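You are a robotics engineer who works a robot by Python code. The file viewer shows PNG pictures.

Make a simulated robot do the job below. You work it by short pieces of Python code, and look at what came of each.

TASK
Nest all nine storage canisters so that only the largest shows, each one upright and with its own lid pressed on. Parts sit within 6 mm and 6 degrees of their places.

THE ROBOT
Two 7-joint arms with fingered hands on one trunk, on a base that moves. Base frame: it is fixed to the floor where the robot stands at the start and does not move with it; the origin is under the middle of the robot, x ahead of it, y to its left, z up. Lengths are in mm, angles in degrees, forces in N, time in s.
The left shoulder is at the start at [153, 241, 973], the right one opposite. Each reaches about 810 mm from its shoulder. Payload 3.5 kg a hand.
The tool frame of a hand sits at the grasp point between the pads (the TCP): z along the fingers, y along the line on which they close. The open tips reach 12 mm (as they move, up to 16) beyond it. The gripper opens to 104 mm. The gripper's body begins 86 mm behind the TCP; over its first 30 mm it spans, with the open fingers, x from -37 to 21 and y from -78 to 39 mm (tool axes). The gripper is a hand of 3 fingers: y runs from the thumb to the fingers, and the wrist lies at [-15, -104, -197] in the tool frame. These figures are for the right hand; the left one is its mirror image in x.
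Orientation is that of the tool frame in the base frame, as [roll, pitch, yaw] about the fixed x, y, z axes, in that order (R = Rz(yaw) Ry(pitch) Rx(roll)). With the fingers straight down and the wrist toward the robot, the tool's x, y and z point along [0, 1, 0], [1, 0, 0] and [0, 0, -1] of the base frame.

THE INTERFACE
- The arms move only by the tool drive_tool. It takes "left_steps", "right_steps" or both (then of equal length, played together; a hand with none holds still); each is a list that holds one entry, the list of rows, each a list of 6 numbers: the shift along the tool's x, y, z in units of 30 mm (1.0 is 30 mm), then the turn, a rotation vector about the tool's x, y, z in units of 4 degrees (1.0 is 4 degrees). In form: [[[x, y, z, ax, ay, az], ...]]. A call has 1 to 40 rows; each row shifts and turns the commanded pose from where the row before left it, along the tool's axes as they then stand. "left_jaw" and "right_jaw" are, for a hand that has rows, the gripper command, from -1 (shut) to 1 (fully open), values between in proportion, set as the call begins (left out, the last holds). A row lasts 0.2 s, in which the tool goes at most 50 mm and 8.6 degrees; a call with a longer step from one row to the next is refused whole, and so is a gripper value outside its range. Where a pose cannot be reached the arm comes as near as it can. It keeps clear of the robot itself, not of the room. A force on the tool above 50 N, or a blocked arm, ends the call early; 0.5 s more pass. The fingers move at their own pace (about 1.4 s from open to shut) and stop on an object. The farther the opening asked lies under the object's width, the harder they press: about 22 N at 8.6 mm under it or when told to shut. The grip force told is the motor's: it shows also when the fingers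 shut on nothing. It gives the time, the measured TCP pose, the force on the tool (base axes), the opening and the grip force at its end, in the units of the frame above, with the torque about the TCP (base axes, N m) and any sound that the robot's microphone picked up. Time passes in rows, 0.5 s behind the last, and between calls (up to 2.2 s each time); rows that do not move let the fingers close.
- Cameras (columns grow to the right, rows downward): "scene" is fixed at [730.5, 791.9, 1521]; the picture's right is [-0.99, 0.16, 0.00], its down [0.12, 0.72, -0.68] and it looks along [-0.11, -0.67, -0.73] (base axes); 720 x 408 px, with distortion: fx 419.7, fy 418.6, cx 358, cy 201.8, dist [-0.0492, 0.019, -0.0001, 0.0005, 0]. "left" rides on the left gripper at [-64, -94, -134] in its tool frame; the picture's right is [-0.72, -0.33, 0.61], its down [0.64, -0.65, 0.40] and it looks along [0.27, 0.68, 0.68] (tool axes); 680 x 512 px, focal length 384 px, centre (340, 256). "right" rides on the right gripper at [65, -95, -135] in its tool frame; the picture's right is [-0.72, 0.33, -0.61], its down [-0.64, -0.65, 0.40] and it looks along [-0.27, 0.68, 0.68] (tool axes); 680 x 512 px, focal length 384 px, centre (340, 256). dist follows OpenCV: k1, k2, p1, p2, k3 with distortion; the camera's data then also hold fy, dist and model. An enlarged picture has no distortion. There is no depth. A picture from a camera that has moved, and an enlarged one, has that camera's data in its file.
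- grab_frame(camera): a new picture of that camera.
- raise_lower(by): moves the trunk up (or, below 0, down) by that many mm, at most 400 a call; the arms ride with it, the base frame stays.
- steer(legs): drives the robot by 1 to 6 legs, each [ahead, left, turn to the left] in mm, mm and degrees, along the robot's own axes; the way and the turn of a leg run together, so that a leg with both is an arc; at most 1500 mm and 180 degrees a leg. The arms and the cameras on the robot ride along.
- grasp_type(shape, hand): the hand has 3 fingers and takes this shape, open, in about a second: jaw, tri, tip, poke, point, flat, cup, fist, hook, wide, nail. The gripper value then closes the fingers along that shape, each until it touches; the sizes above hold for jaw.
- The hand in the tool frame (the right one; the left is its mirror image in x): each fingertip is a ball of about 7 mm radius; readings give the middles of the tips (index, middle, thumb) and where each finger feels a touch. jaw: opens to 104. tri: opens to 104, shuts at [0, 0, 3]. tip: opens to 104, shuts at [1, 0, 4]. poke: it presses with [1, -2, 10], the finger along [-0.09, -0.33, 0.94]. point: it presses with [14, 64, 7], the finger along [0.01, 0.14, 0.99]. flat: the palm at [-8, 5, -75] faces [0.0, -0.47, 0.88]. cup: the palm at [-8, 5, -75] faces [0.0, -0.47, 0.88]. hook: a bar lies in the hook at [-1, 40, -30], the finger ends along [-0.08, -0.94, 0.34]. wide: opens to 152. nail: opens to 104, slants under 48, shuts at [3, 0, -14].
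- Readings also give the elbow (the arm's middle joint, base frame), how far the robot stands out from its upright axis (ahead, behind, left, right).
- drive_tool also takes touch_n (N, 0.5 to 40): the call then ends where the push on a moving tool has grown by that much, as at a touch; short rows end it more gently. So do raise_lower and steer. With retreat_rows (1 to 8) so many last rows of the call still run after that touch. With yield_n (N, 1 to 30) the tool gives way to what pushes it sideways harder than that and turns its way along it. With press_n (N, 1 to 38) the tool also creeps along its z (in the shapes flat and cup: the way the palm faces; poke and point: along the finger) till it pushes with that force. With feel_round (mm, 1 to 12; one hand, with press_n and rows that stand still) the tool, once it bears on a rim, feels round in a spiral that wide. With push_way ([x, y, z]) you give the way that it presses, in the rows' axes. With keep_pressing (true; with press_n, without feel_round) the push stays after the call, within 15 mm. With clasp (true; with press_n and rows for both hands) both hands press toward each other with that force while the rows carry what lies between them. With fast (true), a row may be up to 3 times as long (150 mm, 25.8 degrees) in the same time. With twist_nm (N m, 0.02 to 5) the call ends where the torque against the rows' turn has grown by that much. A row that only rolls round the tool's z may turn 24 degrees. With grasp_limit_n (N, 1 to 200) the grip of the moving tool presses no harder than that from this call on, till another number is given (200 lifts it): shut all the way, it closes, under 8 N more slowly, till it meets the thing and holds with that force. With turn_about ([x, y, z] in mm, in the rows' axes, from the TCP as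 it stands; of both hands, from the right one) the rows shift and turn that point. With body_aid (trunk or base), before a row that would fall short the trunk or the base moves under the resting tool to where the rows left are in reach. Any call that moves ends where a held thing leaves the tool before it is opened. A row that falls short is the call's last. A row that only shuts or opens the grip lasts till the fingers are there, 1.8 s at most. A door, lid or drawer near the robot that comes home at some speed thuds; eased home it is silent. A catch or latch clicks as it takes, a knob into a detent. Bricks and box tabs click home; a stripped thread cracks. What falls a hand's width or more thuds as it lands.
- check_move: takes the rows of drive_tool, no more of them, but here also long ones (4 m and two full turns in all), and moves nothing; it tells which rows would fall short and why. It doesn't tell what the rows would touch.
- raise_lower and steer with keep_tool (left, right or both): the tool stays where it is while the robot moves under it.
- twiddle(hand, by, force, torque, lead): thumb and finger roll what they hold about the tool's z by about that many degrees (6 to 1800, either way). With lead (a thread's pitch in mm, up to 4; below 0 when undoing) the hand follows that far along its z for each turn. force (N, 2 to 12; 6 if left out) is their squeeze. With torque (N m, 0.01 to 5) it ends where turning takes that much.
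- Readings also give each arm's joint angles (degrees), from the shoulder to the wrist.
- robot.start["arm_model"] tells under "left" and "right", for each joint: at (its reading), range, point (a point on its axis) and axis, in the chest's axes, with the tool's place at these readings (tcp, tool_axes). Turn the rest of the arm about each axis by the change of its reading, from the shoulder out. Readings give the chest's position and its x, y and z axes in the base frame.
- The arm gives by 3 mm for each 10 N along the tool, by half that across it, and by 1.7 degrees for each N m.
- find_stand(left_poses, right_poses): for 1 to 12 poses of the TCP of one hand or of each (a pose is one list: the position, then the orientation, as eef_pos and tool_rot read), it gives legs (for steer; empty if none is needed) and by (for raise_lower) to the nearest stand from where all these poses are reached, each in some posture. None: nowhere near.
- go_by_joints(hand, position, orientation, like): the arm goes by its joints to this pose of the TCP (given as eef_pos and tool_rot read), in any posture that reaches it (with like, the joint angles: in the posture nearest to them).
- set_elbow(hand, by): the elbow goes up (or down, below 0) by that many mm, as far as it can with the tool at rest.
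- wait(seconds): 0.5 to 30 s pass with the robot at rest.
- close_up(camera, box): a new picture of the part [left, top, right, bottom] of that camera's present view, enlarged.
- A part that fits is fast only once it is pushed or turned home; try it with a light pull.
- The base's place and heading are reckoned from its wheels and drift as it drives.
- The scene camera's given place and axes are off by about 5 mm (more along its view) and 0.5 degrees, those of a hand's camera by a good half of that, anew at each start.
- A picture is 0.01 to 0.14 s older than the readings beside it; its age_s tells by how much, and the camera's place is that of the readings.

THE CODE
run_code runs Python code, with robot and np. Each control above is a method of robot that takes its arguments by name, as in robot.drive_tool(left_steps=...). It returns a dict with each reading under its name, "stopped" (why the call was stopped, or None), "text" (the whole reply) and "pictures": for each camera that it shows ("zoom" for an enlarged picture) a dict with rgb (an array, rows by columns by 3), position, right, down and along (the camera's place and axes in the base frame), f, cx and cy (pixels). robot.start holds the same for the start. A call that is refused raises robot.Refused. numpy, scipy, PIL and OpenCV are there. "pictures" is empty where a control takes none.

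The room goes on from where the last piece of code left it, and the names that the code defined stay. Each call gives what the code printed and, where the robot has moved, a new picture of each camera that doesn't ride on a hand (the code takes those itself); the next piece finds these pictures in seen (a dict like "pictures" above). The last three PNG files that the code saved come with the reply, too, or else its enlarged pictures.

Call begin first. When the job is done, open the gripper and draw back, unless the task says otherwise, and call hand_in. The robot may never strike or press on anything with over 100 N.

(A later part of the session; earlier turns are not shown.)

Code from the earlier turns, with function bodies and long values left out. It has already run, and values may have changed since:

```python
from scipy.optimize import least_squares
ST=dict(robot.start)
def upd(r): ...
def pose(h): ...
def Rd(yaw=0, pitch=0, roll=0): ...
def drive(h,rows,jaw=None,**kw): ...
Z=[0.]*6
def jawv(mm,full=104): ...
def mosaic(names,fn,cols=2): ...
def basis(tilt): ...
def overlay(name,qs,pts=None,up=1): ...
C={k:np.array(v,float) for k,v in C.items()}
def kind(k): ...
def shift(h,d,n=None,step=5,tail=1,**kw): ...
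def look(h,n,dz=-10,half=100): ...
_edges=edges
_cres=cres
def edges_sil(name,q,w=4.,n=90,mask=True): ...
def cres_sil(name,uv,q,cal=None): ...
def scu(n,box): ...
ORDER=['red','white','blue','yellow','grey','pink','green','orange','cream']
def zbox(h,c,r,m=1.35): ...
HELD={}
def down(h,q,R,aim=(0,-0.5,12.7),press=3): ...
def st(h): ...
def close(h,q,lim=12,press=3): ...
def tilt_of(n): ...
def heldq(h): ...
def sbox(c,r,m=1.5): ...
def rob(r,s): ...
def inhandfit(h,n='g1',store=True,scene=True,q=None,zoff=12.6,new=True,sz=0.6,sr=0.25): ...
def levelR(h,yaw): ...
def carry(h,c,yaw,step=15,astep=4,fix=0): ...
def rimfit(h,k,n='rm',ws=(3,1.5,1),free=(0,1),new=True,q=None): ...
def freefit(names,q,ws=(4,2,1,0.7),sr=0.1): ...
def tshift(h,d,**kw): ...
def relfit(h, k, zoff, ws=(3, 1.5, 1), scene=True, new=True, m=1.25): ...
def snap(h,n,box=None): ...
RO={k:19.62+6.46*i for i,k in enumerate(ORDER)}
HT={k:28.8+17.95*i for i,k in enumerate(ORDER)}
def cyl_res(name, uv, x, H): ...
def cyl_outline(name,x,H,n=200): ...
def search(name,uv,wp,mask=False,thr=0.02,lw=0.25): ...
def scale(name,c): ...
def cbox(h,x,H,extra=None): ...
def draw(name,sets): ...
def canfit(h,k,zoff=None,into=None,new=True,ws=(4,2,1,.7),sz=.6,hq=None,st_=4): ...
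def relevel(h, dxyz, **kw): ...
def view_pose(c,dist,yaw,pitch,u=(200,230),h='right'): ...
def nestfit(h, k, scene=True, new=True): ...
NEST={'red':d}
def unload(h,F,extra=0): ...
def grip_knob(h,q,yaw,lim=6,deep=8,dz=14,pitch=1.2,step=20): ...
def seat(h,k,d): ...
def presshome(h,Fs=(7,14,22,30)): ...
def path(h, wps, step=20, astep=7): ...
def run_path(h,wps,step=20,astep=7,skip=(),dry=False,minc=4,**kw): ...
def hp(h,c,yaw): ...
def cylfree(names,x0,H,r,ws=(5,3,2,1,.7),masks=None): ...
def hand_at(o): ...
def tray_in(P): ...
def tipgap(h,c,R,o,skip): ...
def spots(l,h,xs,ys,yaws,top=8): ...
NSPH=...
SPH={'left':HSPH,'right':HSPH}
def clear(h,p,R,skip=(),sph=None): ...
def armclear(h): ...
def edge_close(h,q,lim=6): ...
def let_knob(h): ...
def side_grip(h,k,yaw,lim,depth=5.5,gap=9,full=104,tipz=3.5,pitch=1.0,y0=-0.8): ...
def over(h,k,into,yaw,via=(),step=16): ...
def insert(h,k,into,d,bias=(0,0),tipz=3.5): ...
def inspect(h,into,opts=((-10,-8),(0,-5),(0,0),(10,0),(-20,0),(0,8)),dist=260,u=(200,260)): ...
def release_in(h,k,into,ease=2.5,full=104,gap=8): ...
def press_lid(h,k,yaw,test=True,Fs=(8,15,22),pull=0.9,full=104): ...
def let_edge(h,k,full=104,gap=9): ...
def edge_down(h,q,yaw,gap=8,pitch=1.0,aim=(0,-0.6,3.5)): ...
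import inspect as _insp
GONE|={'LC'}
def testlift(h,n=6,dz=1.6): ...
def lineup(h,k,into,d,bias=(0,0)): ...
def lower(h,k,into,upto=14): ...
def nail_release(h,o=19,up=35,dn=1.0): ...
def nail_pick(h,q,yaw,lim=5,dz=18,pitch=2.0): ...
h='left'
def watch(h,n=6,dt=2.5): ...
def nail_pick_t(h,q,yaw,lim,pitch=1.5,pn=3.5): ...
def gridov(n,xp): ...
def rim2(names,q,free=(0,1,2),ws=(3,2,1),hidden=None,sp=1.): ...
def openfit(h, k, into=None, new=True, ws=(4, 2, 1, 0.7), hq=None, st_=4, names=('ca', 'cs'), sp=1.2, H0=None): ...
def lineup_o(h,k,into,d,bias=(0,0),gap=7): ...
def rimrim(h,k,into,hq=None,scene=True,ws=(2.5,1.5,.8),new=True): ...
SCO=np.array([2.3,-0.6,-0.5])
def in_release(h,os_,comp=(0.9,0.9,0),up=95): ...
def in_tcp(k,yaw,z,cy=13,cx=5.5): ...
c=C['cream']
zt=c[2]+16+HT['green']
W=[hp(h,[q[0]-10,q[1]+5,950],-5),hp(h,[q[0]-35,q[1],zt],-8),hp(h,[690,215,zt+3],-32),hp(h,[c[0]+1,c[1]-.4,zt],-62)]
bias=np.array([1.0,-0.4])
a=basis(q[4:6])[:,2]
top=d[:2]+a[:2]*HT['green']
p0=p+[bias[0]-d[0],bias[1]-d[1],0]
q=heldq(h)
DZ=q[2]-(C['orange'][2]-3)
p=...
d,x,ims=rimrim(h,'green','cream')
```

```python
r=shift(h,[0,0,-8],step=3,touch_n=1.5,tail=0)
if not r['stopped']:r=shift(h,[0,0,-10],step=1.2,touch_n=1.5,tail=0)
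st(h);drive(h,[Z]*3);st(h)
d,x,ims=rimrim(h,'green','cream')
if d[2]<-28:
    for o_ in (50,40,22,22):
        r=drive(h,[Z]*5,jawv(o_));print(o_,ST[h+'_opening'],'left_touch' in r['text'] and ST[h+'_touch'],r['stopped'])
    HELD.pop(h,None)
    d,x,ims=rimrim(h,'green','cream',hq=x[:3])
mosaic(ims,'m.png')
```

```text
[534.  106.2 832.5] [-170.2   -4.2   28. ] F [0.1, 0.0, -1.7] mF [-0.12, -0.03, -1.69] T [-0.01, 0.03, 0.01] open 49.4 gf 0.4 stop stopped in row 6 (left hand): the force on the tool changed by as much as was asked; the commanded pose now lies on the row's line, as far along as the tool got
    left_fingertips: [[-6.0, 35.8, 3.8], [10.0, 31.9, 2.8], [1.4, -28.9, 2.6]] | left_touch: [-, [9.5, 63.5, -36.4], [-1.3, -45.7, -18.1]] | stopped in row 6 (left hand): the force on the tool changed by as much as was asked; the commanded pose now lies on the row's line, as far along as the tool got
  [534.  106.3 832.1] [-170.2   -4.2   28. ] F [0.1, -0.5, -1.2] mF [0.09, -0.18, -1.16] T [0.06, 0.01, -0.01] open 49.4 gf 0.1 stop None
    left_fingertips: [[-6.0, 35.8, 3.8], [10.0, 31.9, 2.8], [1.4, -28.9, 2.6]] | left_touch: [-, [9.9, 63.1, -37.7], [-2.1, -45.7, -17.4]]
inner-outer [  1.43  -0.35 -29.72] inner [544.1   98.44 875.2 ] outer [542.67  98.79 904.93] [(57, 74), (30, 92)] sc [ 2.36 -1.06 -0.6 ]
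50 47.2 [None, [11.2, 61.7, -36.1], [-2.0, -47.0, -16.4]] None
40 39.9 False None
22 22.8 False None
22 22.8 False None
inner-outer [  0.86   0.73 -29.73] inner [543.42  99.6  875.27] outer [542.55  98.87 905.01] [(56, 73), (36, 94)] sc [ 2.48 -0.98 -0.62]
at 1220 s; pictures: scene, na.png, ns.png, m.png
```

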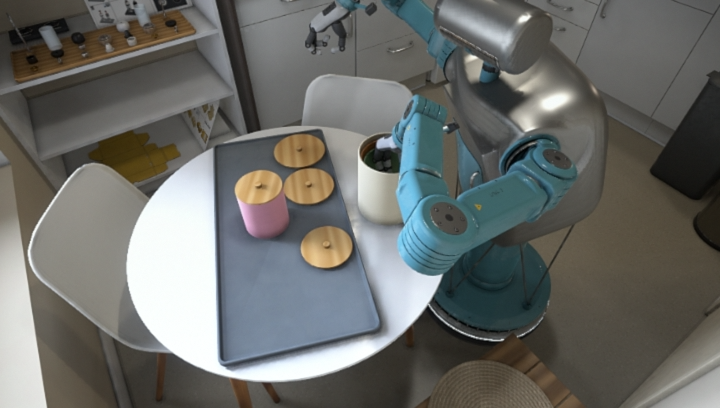

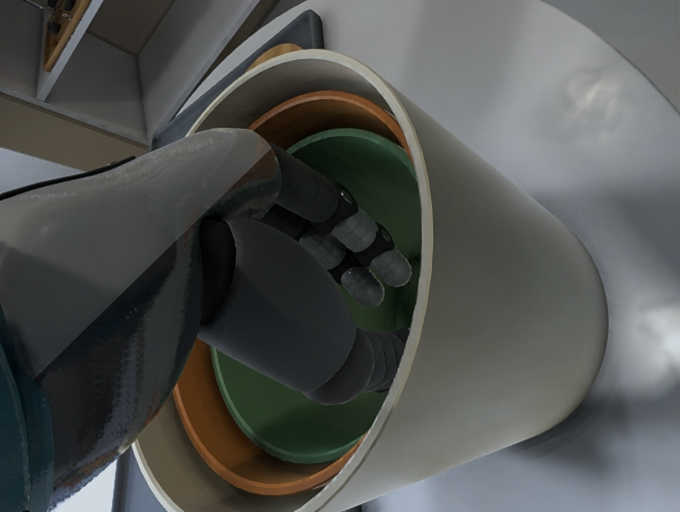

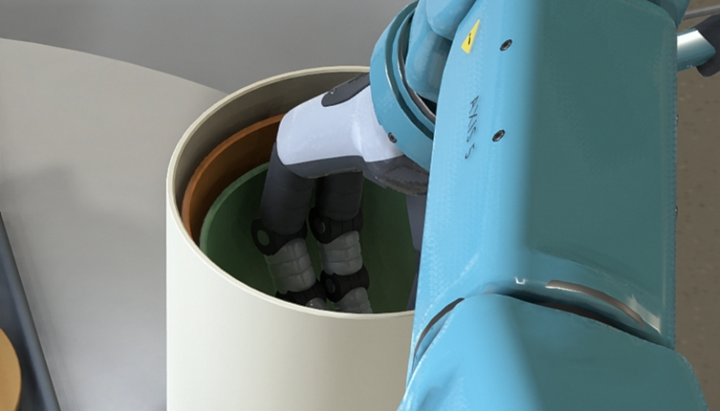

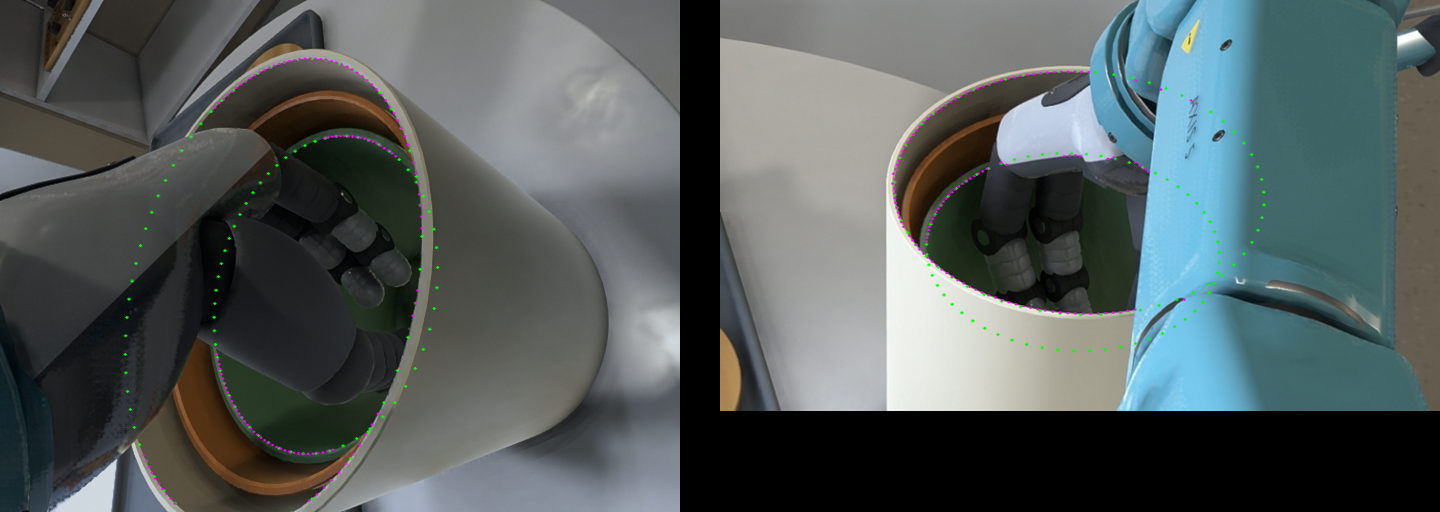

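```python
r=shift(h,[0,0,110],step=5,touch_n=2,tail=0);st(h)
p,R=pose(h)
run_path(h,[(p+[0,0,50],R),((c[0]+25,c[1]+25,1030),Rd(-62,-10))],step=20,skip=['cream']);drive(h,[Z]*3)
cq=C['cream']
d1,x1,i1=rimrim(h,'orange','cream',hq=np.r_[cq[:2]+[1,-.4],cq[2]-15])
d2,x2,i2=rimrim(h,'green','cream',hq=np.r_[cq[:2]+[.9,.7],cq[2]-29.8],new=False);mosaic(i1+i2,'m.png')
pk=C['pink']
for yw in (-60,-68,-76):
    W=[((700,160,1000),Rd(-35,1.5)),((pk[0],pk[1],930),Rd(-20,1.5)),((pk[0],pk[1],855),Rd(-20,1.5)),((pk[0]-30,pk[1],1035),Rd(-25,1.5)),((c[0],c[1],1035),Rd(yw,1.5)),((c[0],c[1],855),Rd(yw,1.5))]
    print(yw,run_path('left',W,step=40,astep=8,dry=True,skip=ORDER))
```

```text
[534.4 106.  942.2] [-170.3   -4.3   28. ] F [-0.6, -0.2, -0.7] mF [0.18, -0.22, -0.05] T [0.02, -0.01, 0.02] open 22.8 gf 0.0 stop None
    left_fingertips: [[-5.8, 18.1, 3.5], [11.3, 17.9, 4.1], [-0.2, -18.8, 2.9]]
inner-outer [  0.93  -0.38 -14.92] inner [543.72  99.35 890.63] outer [542.79  99.73 905.54] [(156, 128), (57, 118)] sc [ 2.49 -1.19 -0.69]
inner-outer [  0.8    0.82 -29.67] inner [543.59 100.55 875.86] outer [542.79  99.73 905.53] [(143, 125), (79, 119)] sc [ 2.52 -1.34 -0.79]
rows 29 {} every row is in reach
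-60 True
rows 29 {} every row is in reach
-68 True
rows 29 {} every row is in reach
-76 True
at 1227 s; pictures: scene, na.png, ns.png, m.png
```

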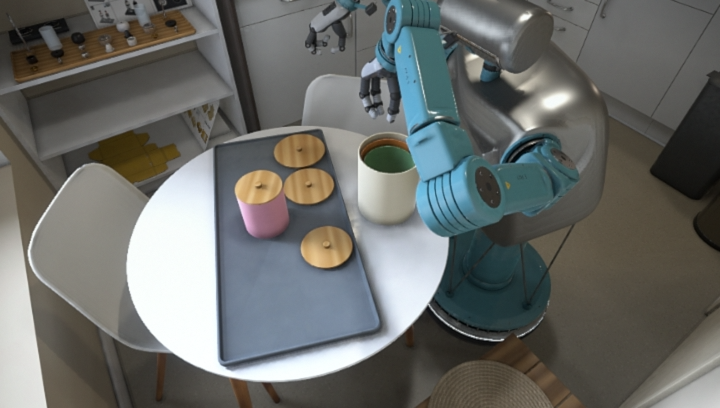

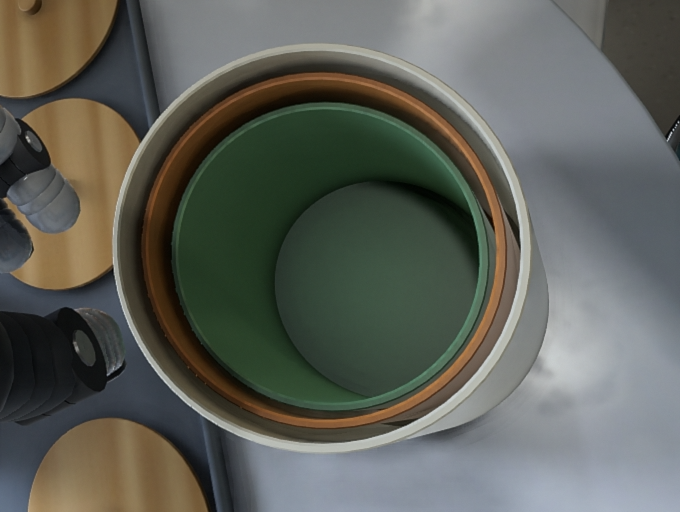

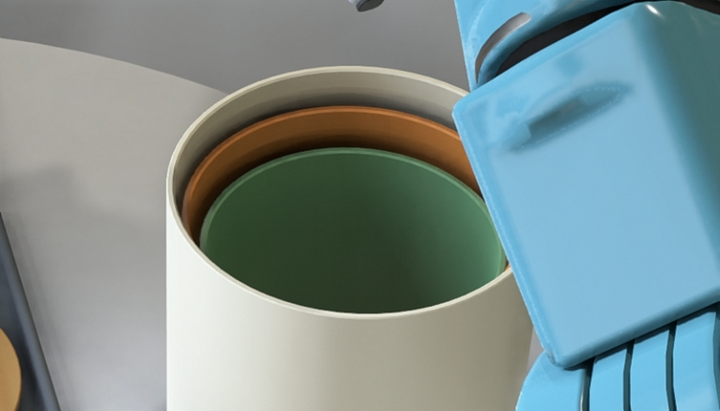

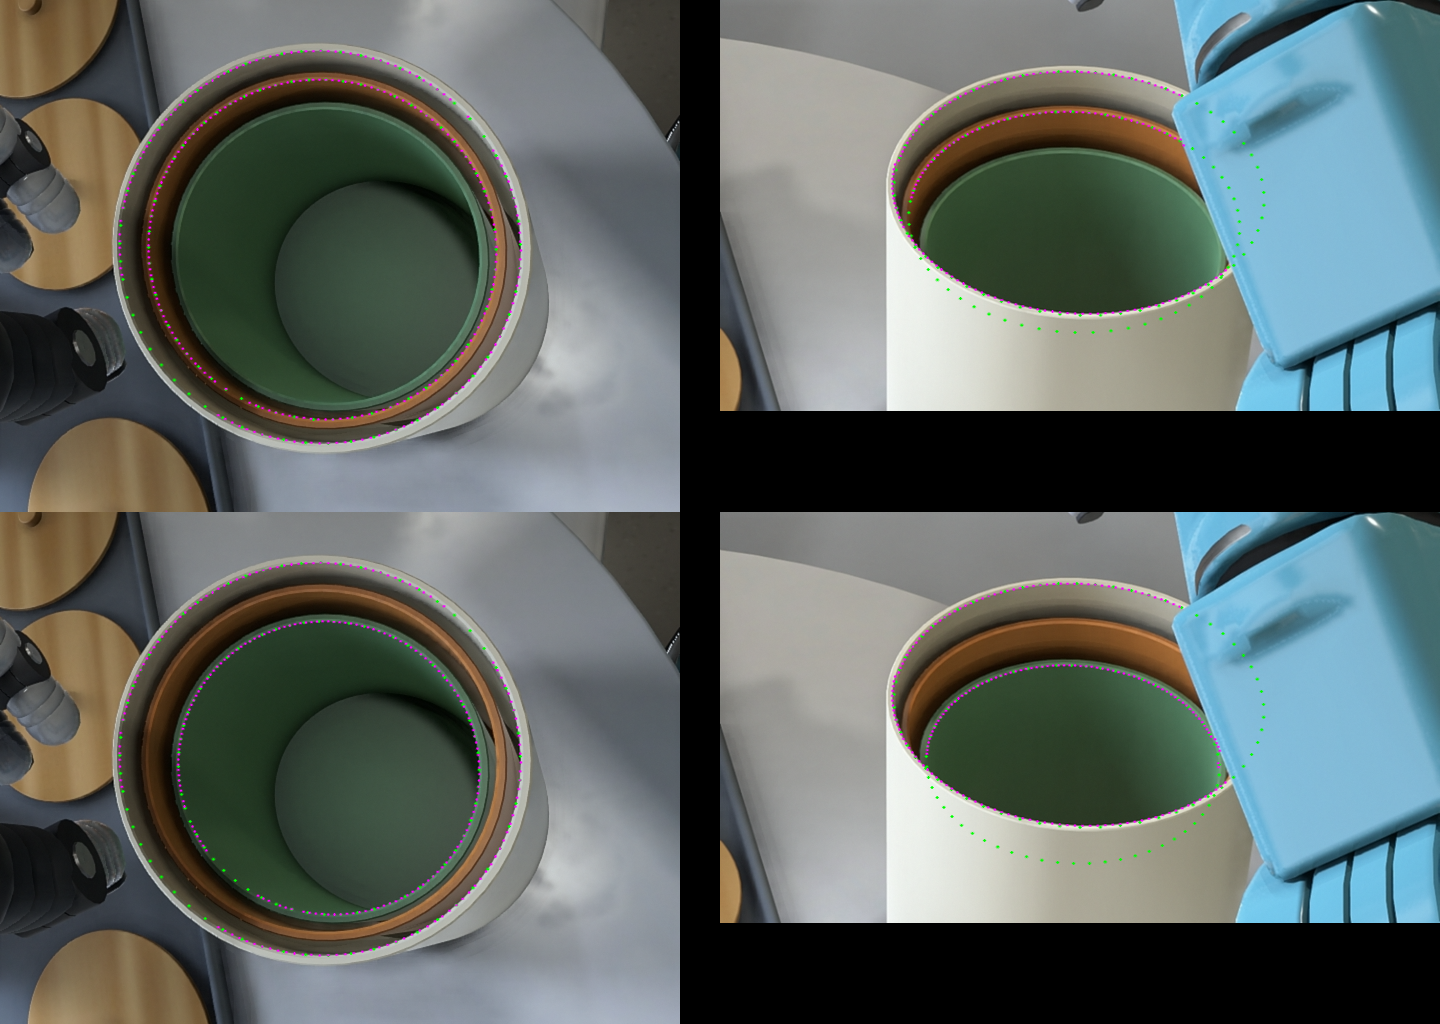

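```python
NEST['orange']=d1.copy();NEST['green']=d2.copy()
C['cream'][:3]=[542.7,99.4,905.4];cq=C['cream'];c=cq
C['orange']=np.r_[cq[:3]+d1,RO['orange']-2.9];C['green']=np.r_[cq[:3]+d2,RO['green']-2.9]
s=_insp.getsource(canfit).replace('def canfit(','def canfit2(').replace('x[6:9]/1.,','(x[6:9]-SCO)/1.,').replace(';x0=x.copy()',';x[6:9]=SCO;x0=x.copy()')
exec(s)
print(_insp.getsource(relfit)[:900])
run_path(h,[((700,160,1010),Rd(-35,1.5))],step=25)
r=upd(robot.grasp_type(shape='nail',hand=h));r=drive(h,[Z]*7,jawv(27));st(h);SPH[h]=NSPH
run_path(h,[((pk[0],pk[1],950),Rd(-22,1.5)),((pk[0],pk[1],885),Rd(-22,1.5))],step=22,skip=['pink'])
q1=nail_pick_t(h,np.array([pk[0],pk[1],860.3,RO['pink'],0,0]),-22,14)
shift(h,[0,0,10],step=2,tail=3);st(h)
d,ims=canfit(h,'pink',sz=2.)
r=upd(robot.wait(seconds=3));st(h);d,ims=canfit(h,'pink',sz=2.);look(h,'c1',dz=5,half=70)
```

```text
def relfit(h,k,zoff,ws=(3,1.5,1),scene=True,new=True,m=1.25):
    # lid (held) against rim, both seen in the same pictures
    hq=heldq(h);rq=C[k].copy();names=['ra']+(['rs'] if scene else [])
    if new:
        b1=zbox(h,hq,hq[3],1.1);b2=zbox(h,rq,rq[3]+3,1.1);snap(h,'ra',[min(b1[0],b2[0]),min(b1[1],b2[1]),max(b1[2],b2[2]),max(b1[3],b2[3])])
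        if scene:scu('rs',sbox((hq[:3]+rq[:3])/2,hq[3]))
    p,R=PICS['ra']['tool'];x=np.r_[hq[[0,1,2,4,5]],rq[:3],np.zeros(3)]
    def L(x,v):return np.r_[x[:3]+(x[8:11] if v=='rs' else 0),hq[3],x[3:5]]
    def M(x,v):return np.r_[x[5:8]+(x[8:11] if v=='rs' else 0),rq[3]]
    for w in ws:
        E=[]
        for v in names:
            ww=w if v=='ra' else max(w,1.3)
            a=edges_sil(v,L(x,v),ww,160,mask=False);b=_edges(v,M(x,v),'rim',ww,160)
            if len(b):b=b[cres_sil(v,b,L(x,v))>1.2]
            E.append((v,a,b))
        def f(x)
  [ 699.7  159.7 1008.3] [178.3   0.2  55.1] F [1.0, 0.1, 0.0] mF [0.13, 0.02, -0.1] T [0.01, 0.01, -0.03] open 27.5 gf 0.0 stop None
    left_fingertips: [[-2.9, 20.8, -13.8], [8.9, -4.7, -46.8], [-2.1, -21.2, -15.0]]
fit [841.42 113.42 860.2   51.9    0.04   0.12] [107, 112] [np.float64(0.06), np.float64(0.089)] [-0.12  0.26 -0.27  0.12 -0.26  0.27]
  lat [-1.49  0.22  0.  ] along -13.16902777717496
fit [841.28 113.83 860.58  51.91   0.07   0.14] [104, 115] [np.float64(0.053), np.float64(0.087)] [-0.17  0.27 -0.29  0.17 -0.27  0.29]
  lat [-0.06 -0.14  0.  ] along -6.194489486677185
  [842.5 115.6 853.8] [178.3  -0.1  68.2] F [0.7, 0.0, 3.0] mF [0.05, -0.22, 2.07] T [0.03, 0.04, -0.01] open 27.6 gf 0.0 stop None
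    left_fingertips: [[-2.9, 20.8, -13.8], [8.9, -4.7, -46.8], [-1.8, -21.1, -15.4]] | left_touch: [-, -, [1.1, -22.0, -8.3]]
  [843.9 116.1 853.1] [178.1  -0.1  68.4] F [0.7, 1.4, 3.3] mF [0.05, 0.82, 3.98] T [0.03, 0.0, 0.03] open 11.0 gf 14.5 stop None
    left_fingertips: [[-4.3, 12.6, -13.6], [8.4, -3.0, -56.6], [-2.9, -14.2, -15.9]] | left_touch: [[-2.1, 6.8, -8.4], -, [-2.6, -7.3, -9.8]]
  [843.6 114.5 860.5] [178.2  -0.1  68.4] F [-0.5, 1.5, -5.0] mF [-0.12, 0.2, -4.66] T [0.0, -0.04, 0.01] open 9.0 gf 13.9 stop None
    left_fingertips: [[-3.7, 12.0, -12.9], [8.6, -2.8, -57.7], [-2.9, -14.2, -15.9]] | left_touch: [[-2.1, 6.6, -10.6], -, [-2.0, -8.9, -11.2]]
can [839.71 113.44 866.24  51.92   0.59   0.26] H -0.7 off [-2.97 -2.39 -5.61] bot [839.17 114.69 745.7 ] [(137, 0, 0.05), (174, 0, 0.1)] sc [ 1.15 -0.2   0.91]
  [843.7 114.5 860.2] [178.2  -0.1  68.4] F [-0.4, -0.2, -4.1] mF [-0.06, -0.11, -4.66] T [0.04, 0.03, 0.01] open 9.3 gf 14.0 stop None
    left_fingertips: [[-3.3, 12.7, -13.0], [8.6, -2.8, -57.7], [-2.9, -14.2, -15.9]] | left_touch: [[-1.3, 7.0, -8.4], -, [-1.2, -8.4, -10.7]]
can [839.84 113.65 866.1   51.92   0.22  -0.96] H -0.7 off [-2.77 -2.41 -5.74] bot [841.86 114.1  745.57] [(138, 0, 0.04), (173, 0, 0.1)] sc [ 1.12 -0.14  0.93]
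at 1250 s; pictures: scene, ca.png, cs.png, c1.png
```

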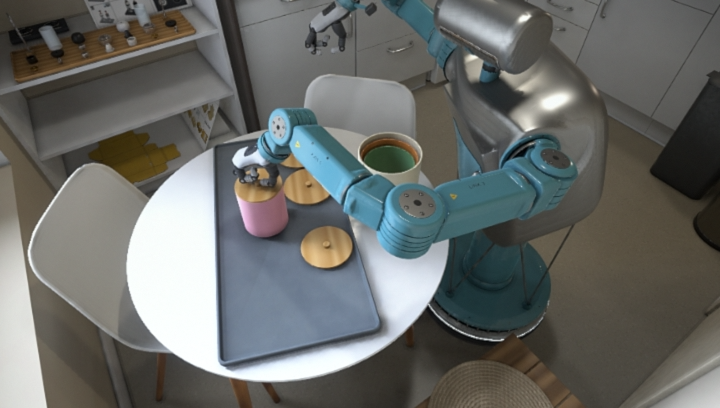

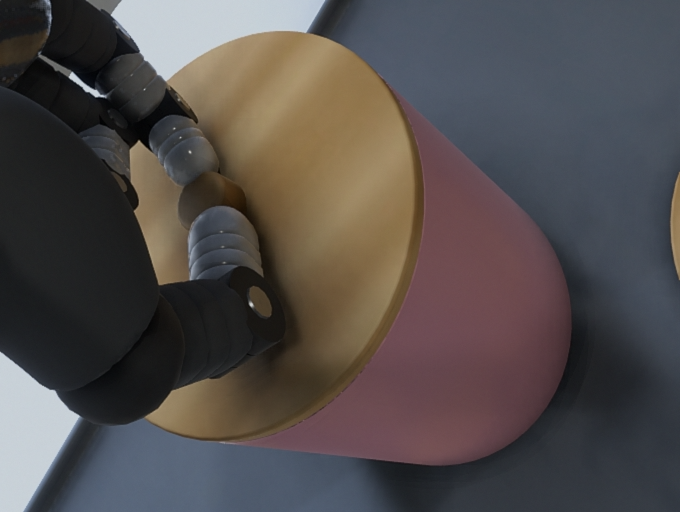

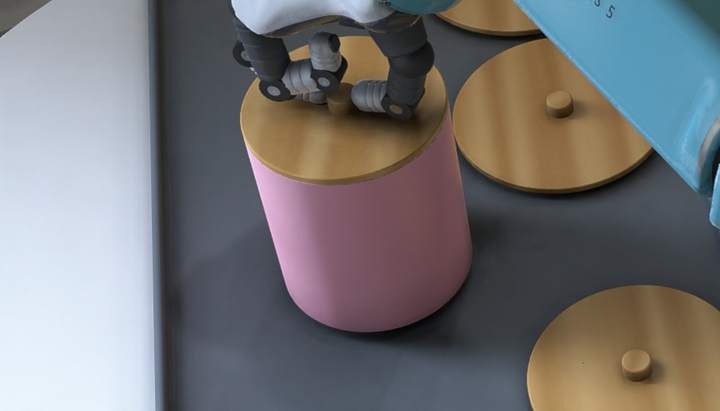

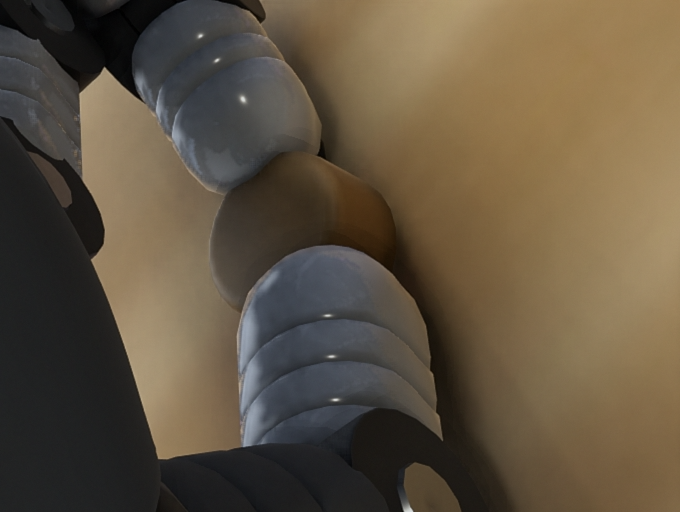

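```python
GONE.add('pink');q=heldq(h);zt=cq[2]+14+HT['pink']+2;bias=np.array([0.8,0.8])
W1=[hp(h,[q[0]-15,q[1],884],-25),hp(h,[692,116,886],-45)]
W2=[hp(h,[688,114,zt-10],-55),hp(h,[660,112,zt+3],-57),hp(h,[*(cq[:2]+bias),zt],-62)]
okp=run_path(h,W1+W2+[hp(h,[*(cq[:2]+bias),860],-62)],step=30,astep=8,dry=True,skip=['cream']);print(okp)
if okp:
    run_path(h,W1,step=13,astep=3);st(h)
    d,ims=canfit(h,'pink',sz=2.)
    if HELD[h]['off'][2]<-4.3 and ST[h+'_opening']>8.3:
        W2=[hp(h,[688,114,zt-10],-55),hp(h,[660,112,zt+3],-57),hp(h,[*(cq[:2]+bias),zt],-62)]
        run_path(h,W2,step=16,astep=3);drive(h,[Z]*2);st(h)
        d,ims=canfit2(h,'pink',into='cream',sz=1.)
    mosaic(ims,'m.png')
```

```text
rows 24 {} every row is in reach
True
  [694.9 117.  880.8] [179.5   0.7  44.8] F [0.5, -0.2, -5.3] mF [-0.06, -0.11, -4.66] T [0.02, -0.02, -0.01] open 9.4 gf 14.2 stop None
    left_fingertips: [[-3.3, 12.7, -13.0], [8.6, -2.8, -57.7], [-4.1, -14.0, -15.7]] | left_touch: [[-0.7, 7.0, -8.8], -, [-2.1, -8.8, -11.3]]
can [691.85 117.51 887.58  51.92   0.55  -0.37] H -0.1 off [-2.76 -2.29 -5.78] bot [692.62 118.66 767.04] [(123, 0, 0.06), (176, 0, 0.2)] sc [ 2.37 -0.23 -0.01]
  [ 546.1   98.8 1035.1] [179.2   1.   28.1] F [0.8, 0.6, -4.6] mF [-0.38, -0.04, -4.58] T [-0.03, -0.03, -0.01] open 9.3 gf 14.1 stop None
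    left_fingertips: [[-3.8, 11.1, -12.8], [8.6, -2.8, -57.7], [-1.3, -13.5, -13.6]] | left_touch: [[-1.0, 6.5, -9.0], -, [-2.1, -9.3, -10.4]]
can [ 543.44  100.52 1040.45   51.92   -0.38    0.22] H 1.5 off [-2.06 -2.49 -4.76] bot [542.99  99.72 919.9 ] [(133, 62, 0.11), (149, 106, 0.08)] sc [ 3.78 -0.82 -0.45]
  bottom-rim [ 0.95  0.5  13.86] top-rim [1.4 1.3] rim vs map [-0.66 -0.18  0.64]
at 1261 s; pictures: scene, ca.png, cs.png, m.png
```

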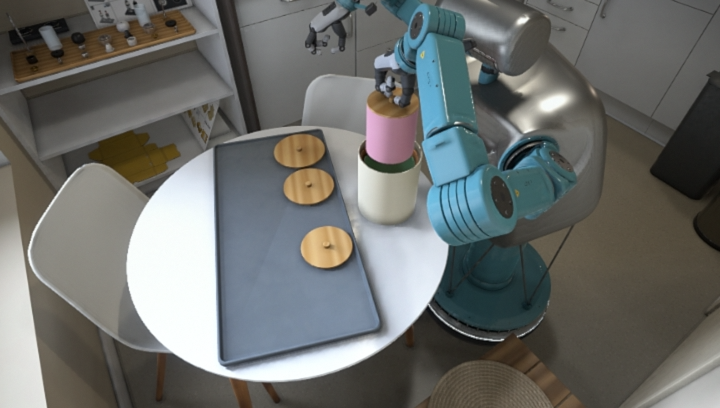

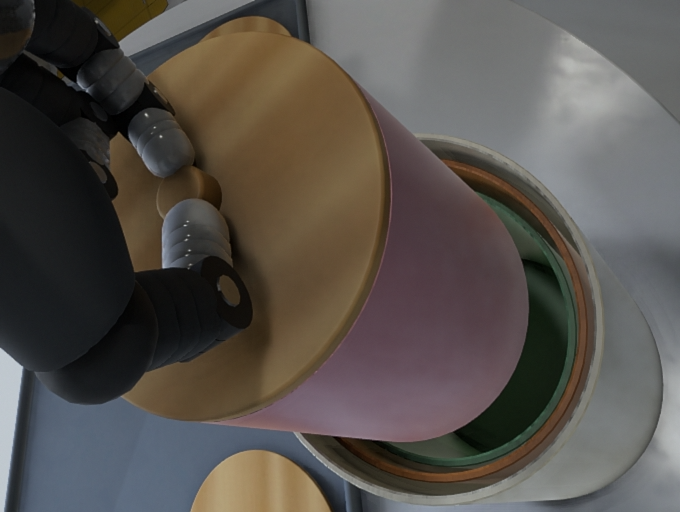

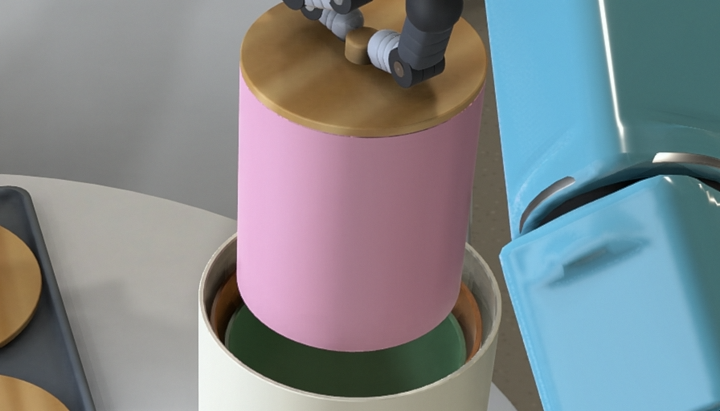

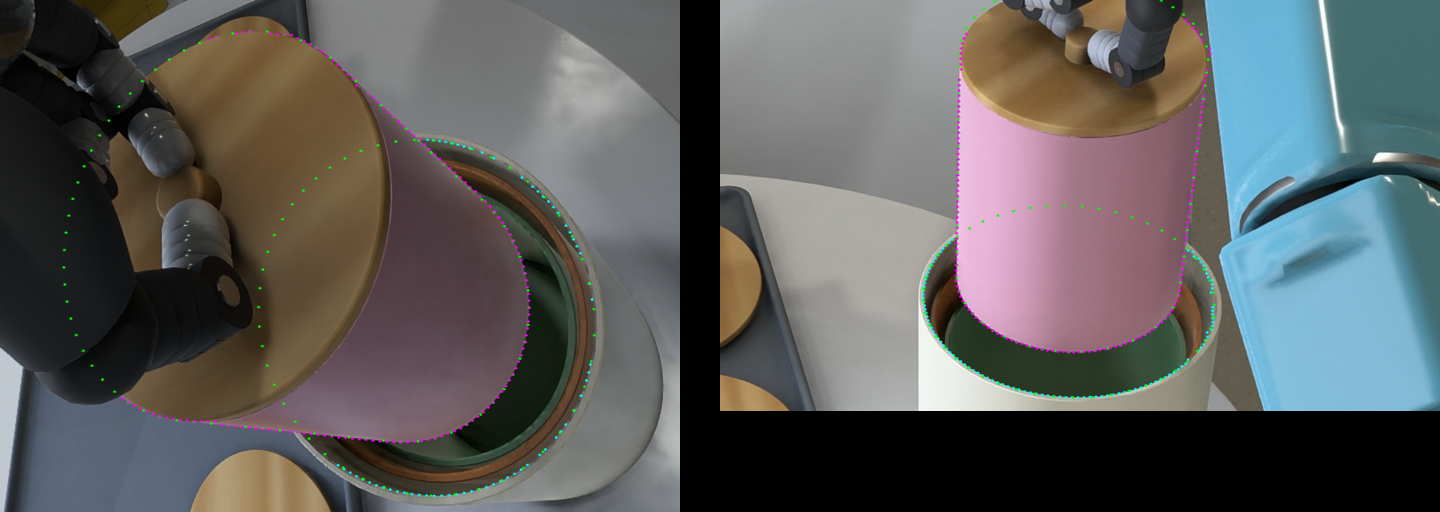

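```python
p,R=pose(h);p0=p+[-0.3,0,0];q=heldq(h);DZ=q[2]-(C['green'][2]-12.4+9)
r=shift(h,[-0.3,0,-33],step=10,tail=1);print(ST[h+'_eef_pos'],ST[h+'_contact_force'],r['stopped'])
for dz in (62,115,DZ):
    p,R=pose(h);e=p0+[0,0,-dz]-p;e[:2]*=.6
    r=shift(h,e,step=4 if dz<70 else 5,touch_n=2.5,tail=0);print(ST[h+'_eef_pos'],ST[h+'_tool_rot'],ST[h+'_contact_force'],ST[h+'_opening'],r['stopped'],'heard' in r['text'])
    if r['stopped']:break
drive(h,[Z]*2);st(h)
def lidin(h,r_,hq=None,ws=(2.5,1.5,.8),new=True,scene=True,zs=.8,tilt=True,hide=None):
    # a lid (radius r_) seen inside or over cream, measured against cream's rim
    hq=heldq(h) if hq is None else np.array(hq,float);rq=C['cream'].copy();names=['na']+(['ns'] if scene else [])
    if new:
        b1=zbox(h,hq,r_,1.1);b2=zbox(h,rq,rq[3]+3,1.1);snap(h,'na',[min(b1[0],b2[0]),min(b1[1],b2[1]),max(b1[2],b2[2]),max(b1[3],b2[3])])
        if scene:scu('ns',sbox((rq[:3]+hq[:3])/2,rq[3]*.85))
    x=np.r_[hq[:3],rq[:3],SCO,hq[4:6]];x0=x.copy()
    def L(x,v):return np.r_[x[:3]+(x[6:9] if v=='ns' else 0),r_,x[9:11]]
    def M(x,v):return np.r_[x[3:6]+(x[6:9] if v=='ns' else 0),rq[3]]
    for w in ws:
        E=[]
        for v in names:
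            ww=w if v=='na' else max(w,1.3)
            a=edges_sil(v,L(x,v),ww,200,mask=False);b=_edges(v,M(x,v),'rim',min(ww,2.),160)
            if x[2]>x[5]:
                if len(b):b=b[cres_sil(v,b,L(x,v))>1.2]
            else:
                for kk in ('cream','orange','green'):
                    if C[kk][2]-rq[2]+x[5]>x[2] and len(a):
                        m=M(x,v);m[:3]+=C[kk][:3]-rq[:3];m[3]=C[kk][3];a=a[_cres(v,a,m)<-1.0]
            E.append((v,a,b))
        def f(x):
            r=[]
            for v,a,b in E:
                sg=.4 if v=='na' else .8
                if len(a):r.append(rob(cres_sil(v,a,L(x,v)),.12*max(1,w))/sg)
                if len(b):r.append(rob(_cres(v,b,M(x,v)),.15*max(1,w))/(sg*1.3))
            return np.r_[np.concatenate(r),(x[:3]-x0[:3])/[3,3,zs],(x[3:6]-rq[:3])/[2,2,.8],(x[6:9]-SCO)/1.2,(x[9:11]-x0[9:11])/(2. if tilt else .05)]
        x=least_squares(f,x).x
    d=x[:3]-x[3:6];print('lid-cream',d,'tilt',x[9:11],'cream',x[3:6],[(len(a),len(b)) for v,a,b in E],'sc',x[6:9])
    return d,x,[overlay(v,[L(x,v),M(x,v)],np.vstack([a,b])) for v,a,b in E]
d,x,ims=lidin(h,RO['pink']);mosaic(ims,'m.png')
```

```text
[545.9, 100.0, 1002.3] [-0.2, 0.1, -4.7] None
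[547.5, 99.4, 972.6] [179.3, 1.0, 28.1] [0.4, 0.9, -4.9] 8.5 None False
[545.9, 98.5, 920.3] [179.3, 1.0, 28.1] [0.4, -0.3, -5.0] 8.2 None False
[544.6, 98.3, 867.5] [179.3, 1.0, 28.1] [0.6, 0.0, -4.6] 8.2 None False
  [544.5  98.4 867.5] [179.3   1.   28.1] F [-0.3, -0.4, -4.3] mF [0.15, -0.43, -4.64] T [-0.02, 0.03, 0.0] open 8.2 gf 13.5 stop None
    left_fingertips: [[-3.8, 11.1, -12.8], [8.6, -2.8, -57.7], [-2.9, -13.9, -14.0]] | left_touch: [[-0.4, 6.3, -8.3], -, [-1.0, -9.0, -9.6]]
lid-cream [  0.93  -0.26 -32.73] tilt [1.54 1.09] cream [542.01  99.64 905.3 ] [(109, 94), (33, 75)] sc [ 2.49 -1.04 -0.08]
at 1271 s; pictures: scene, na.png, ns.png, m.png
```

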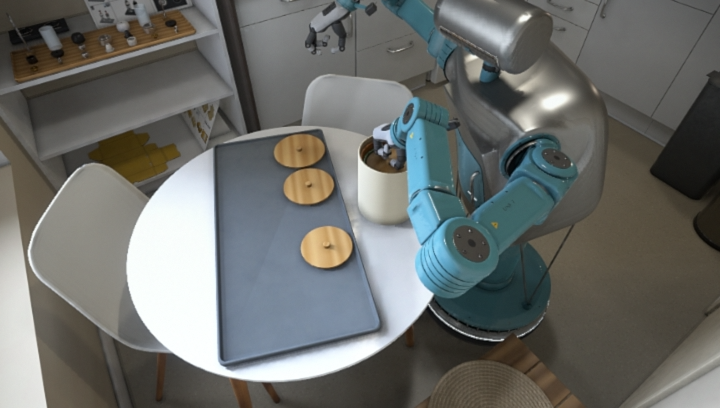

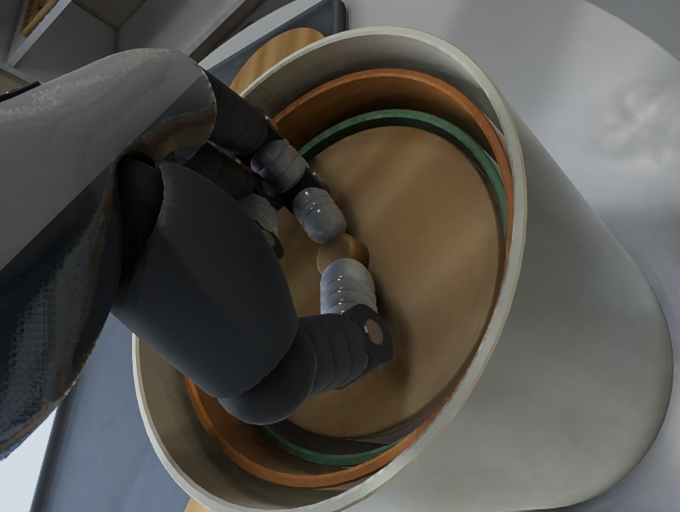

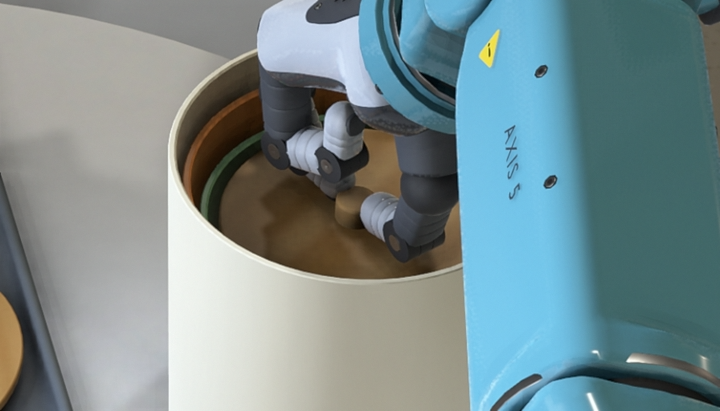

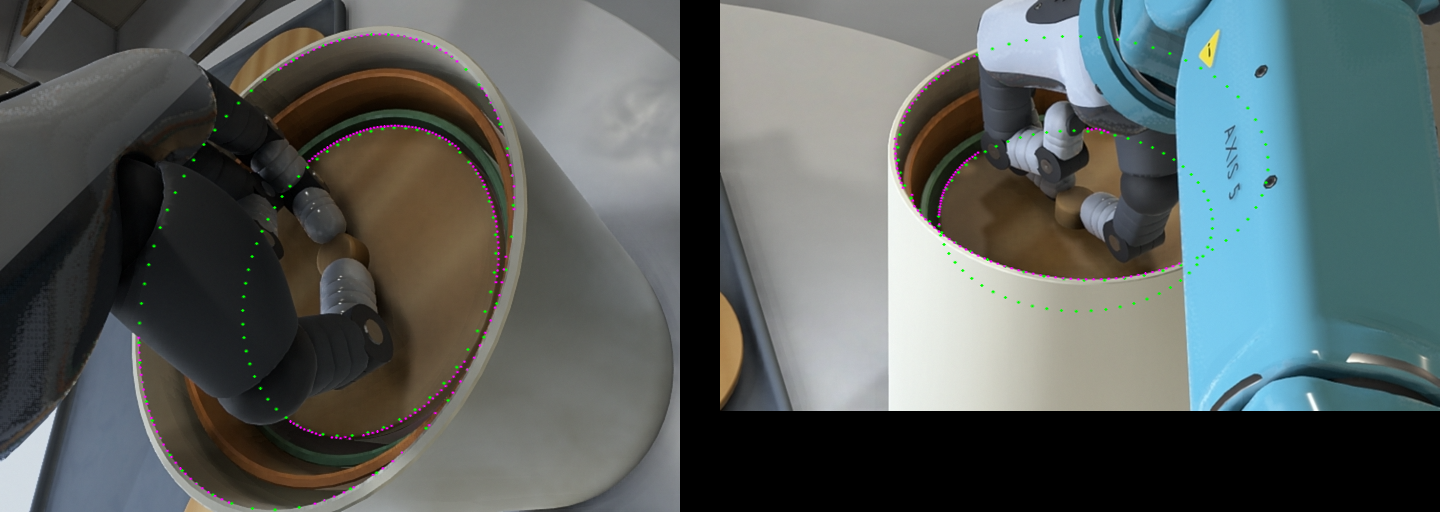

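```python
r=shift(h,[0.3,0,-14],step=1.5,touch_n=3,tail=0);st(h)
shift(h,[0,0,-1.2],n=1,tail=3);st(h)
d,x,ims=lidin(h,RO['pink'],tilt=True)
if ST[h+'_mean force'][2]>-3.5 and d[2]<-39:
    r=drive(h,[Z]*6,jawv(18));st(h);HELD.pop(h,None)
    r=drive(h,[Z]*2)
    r=shift(h,[0,0,75],step=5,touch_n=2,tail=0);st(h)
    if not r['stopped']:
        p,R=pose(h);run_path(h,[(p+[0,0,40],R),((c[0]+25,c[1]+25,1030),Rd(-62,-10))],step=20,skip=['cream']);drive(h,[Z]*3)
        d,x,ims=lidin(h,RO['pink'],hq=np.r_[cq[:2]+[.5,.5],cq[2]-42,RO['pink'],0,0],ws=(4,2.5,1.5,.8))
        d2,x2,i2=rimrim(h,'green','cream',hq=np.r_[cq[:2]+[.9,.7],cq[2]-29.8],new=False)
        d1,x1,i1=rimrim(h,'orange','cream',hq=np.r_[cq[:2]+[1,-.4],cq[2]-15],new=False)
        ims+=i2
mosaic(ims,'m.png')
```

```text
[545.3  99.4 859.1] [179.3   1.   28.1] F [0.4, 1.0, -2.9] mF [0.15, -0.43, -4.64] T [-0.04, -0.01, 0.0] open 8.2 gf 13.9 stop stopped in row 8 (left hand): the force on the tool changed by as much as was asked; the commanded pose now lies on the row's line, as far along as the tool got
    left_fingertips: [[-3.8, 11.1, -12.8], [8.6, -2.8, -57.7], [-2.9, -13.9, -14.0]] | left_touch: [[-0.9, 6.0, -9.0], -, [-0.8, -9.0, -9.6]] | stopped in row 8 (left hand): the force on the tool changed by as much as was asked; the commanded pose now lies on the row's line, as far along as the tool got
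  [544.9  99.8 859.7] [179.3   1.   28.1] F [-0.6, 0.9, -0.6] mF [0.69, 0.27, -0.82] T [0.0, -0.01, 0.01] open 8.2 gf 13.8 stop None
    left_fingertips: [[-3.8, 11.1, -12.8], [8.6, -2.8, -57.7], [-2.9, -13.9, -14.0]] | left_touch: [[-1.1, 7.2, -8.5], -, [-0.9, -8.7, -8.7]]
lid-cream [  0.21   0.46 -41.41] tilt [ 0.59 -0.12] cream [542.79 100.34 905.12] [(65, 96), (27, 90)] sc [ 2.33 -1.37  0.19]
  [544.9  99.9 859.8] [179.3   1.   28.1] F [-1.1, -0.2, 1.2] mF [-0.03, 0.14, -0.44] T [-0.02, -0.01, 0.01] open 18.8 gf 0.0 stop None
    left_fingertips: [[-2.5, 17.0, -14.7], [8.7, -4.9, -47.9], [-2.5, -17.5, -14.3]]
  [544.9  97.2 932.6] [179.3   1.   28.1] F [-0.7, 0.4, 0.0] mF [0.28, -0.11, -0.26] T [-0.01, -0.03, 0.04] open 18.8 gf 0.0 stop None
    left_fingertips: [[-2.5, 17.0, -14.7], [8.7, -4.9, -47.9], [-2.5, -17.5, -14.3]]
lid-cream [  0.84   0.25 -42.1 ] tilt [0.69 1.13] cream [542.66  99.63 905.66] [(189, 124), (102, 125)] sc [ 2.63 -1.19 -0.28]
inner-outer [  1.1    0.96 -29.72] inner [543.76 100.59 875.95] outer [542.66  99.63 905.67] [(160, 123), (79, 124)] sc [ 2.61 -1.34 -1.03]
inner-outer [  0.92  -0.41 -14.89] inner [543.58  99.22 890.78] outer [542.66  99.63 905.68] [(154, 122), (69, 124)] sc [ 2.6  -1.13 -0.91]
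at 1284 s; pictures: scene, na.png, ns.png, m.png
```

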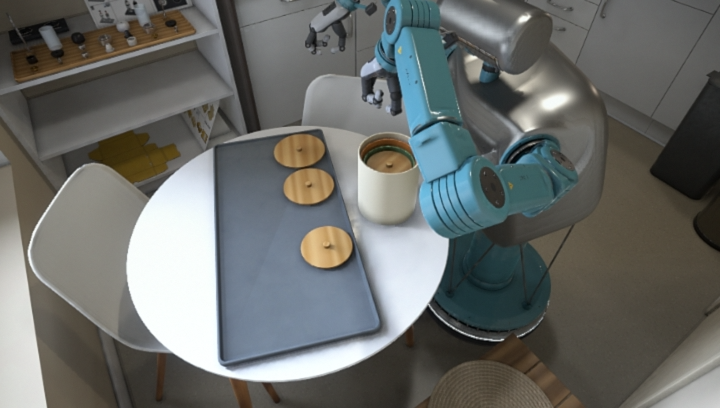

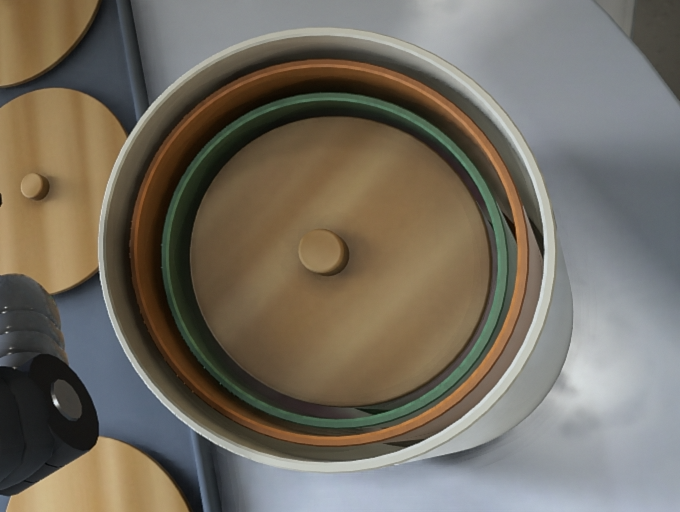

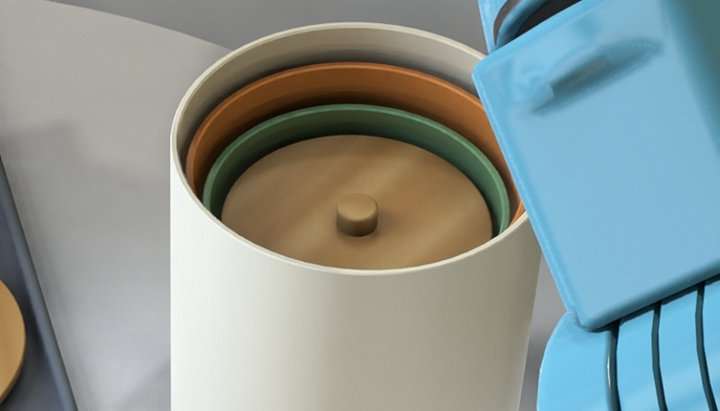

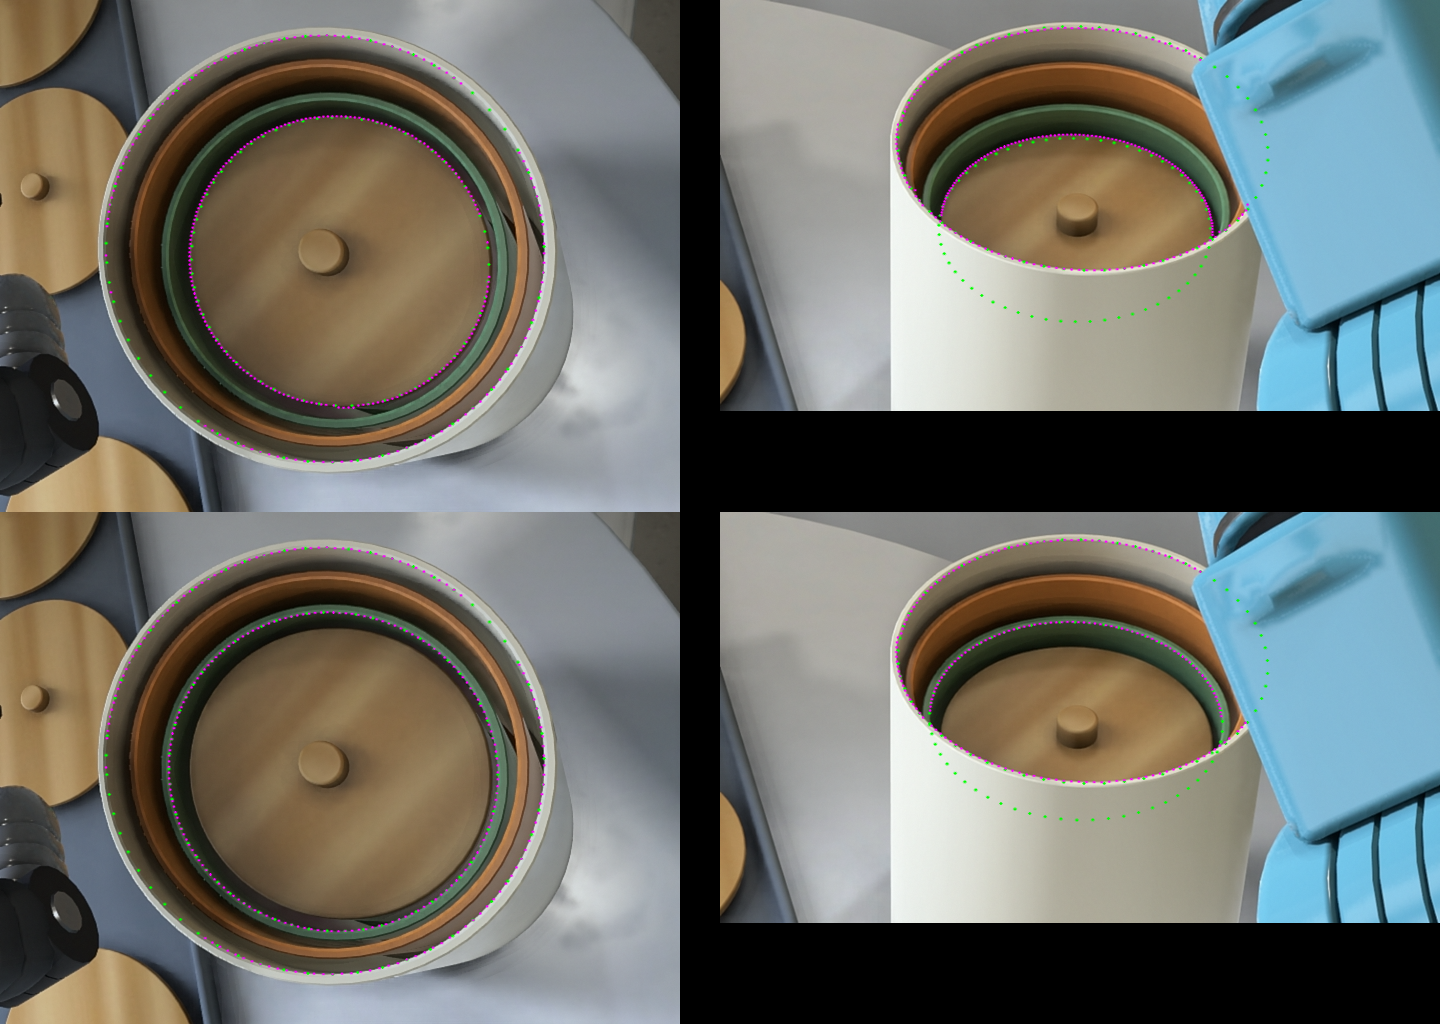

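```python
NEST['pink']=d.copy();C['green'][:3]=cq[:3]+[1.0,0.9,-29.7];C['orange'][:3]=cq[:3]+[0.92,-0.4,-14.9]
drive(h,[Z]*4,jawv(27));L=C['LD'];yw=-48
print(clear(h,L[:3]+[0,0,-5],Rd(yw,1.5)))
run_path(h,[((690,205,1000),Rd(-50,1.5)),((L[0],L[1],900),Rd(yw,1.5)),((L[0],L[1],770),Rd(yw,1.5))],step=22,minc=12);armclear(h)
q=nail_pick(h,L.copy(),yw,lim=8,pitch=1.5)
shift(h,[0,0,9],step=2,tail=2);st(h)
ims=inhandfit(h,zoff=-5.8,sz=1.0,sr=.1);mosaic(ims,'m.png')
```

```text
{}
  forearm axis to cream 170.0 elbow [485.  536.7 951.8]
seen [707.03 217.02 744.6   58.38] 75 0.079 shift [-1.6   0.32]
  second look [ 0.38 -0.55 -6.31] 0.115
  [710.  218.9 738.6] [178.7   0.   42.2] F [-0.3, 0.8, 3.2] mF [0.19, 0.18, 1.45] T [0.02, 0.02, 0.0] open 27.3 gf 0.1 stop None
    left_fingertips: [[-2.3, 21.1, -14.3], [8.7, -4.9, -47.9], [-2.0, -21.4, -14.6]] | left_touch: [[-6.5, 16.6, -6.9], -, [0.0, -21.7, -7.3]]
  [709.8 218.7 738.8] [178.7   0.   42.2] F [0.2, 0.8, 2.9] mF [-0.24, 0.22, 2.27] T [-0.01, 0.01, -0.01] open 10.7 gf 8.3 stop None
    left_fingertips: [[-4.0, 11.2, -13.6], [8.3, -2.7, -57.0], [-2.7, -14.9, -14.8]] | left_touch: [[-2.4, 6.7, -10.2], -, [-2.3, -9.0, -12.0]]
  [709.  219.3 747.6] [178.8  -0.2  42.2] F [-0.6, 0.5, -0.4] mF [0.13, -0.06, -0.1] T [-0.01, 0.02, 0.01] open 10.5 gf 7.9 stop None
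    left_fingertips: [[-2.6, 11.9, -12.9], [9.5, -3.3, -57.7], [-2.7, -14.9, -14.8]] | left_touch: [[-2.0, 7.1, -10.0], -, [-1.9, -9.0, -11.3]]
held [706.08 219.04 753.66  58.39   0.38   0.19] [107, 102] 0.039 off [-2.52 -2.4  -6.36] sc [ 0.29 -0.26  0.18]
at 1299 s; pictures: scene, g1.png, g1s.png, m.png
```

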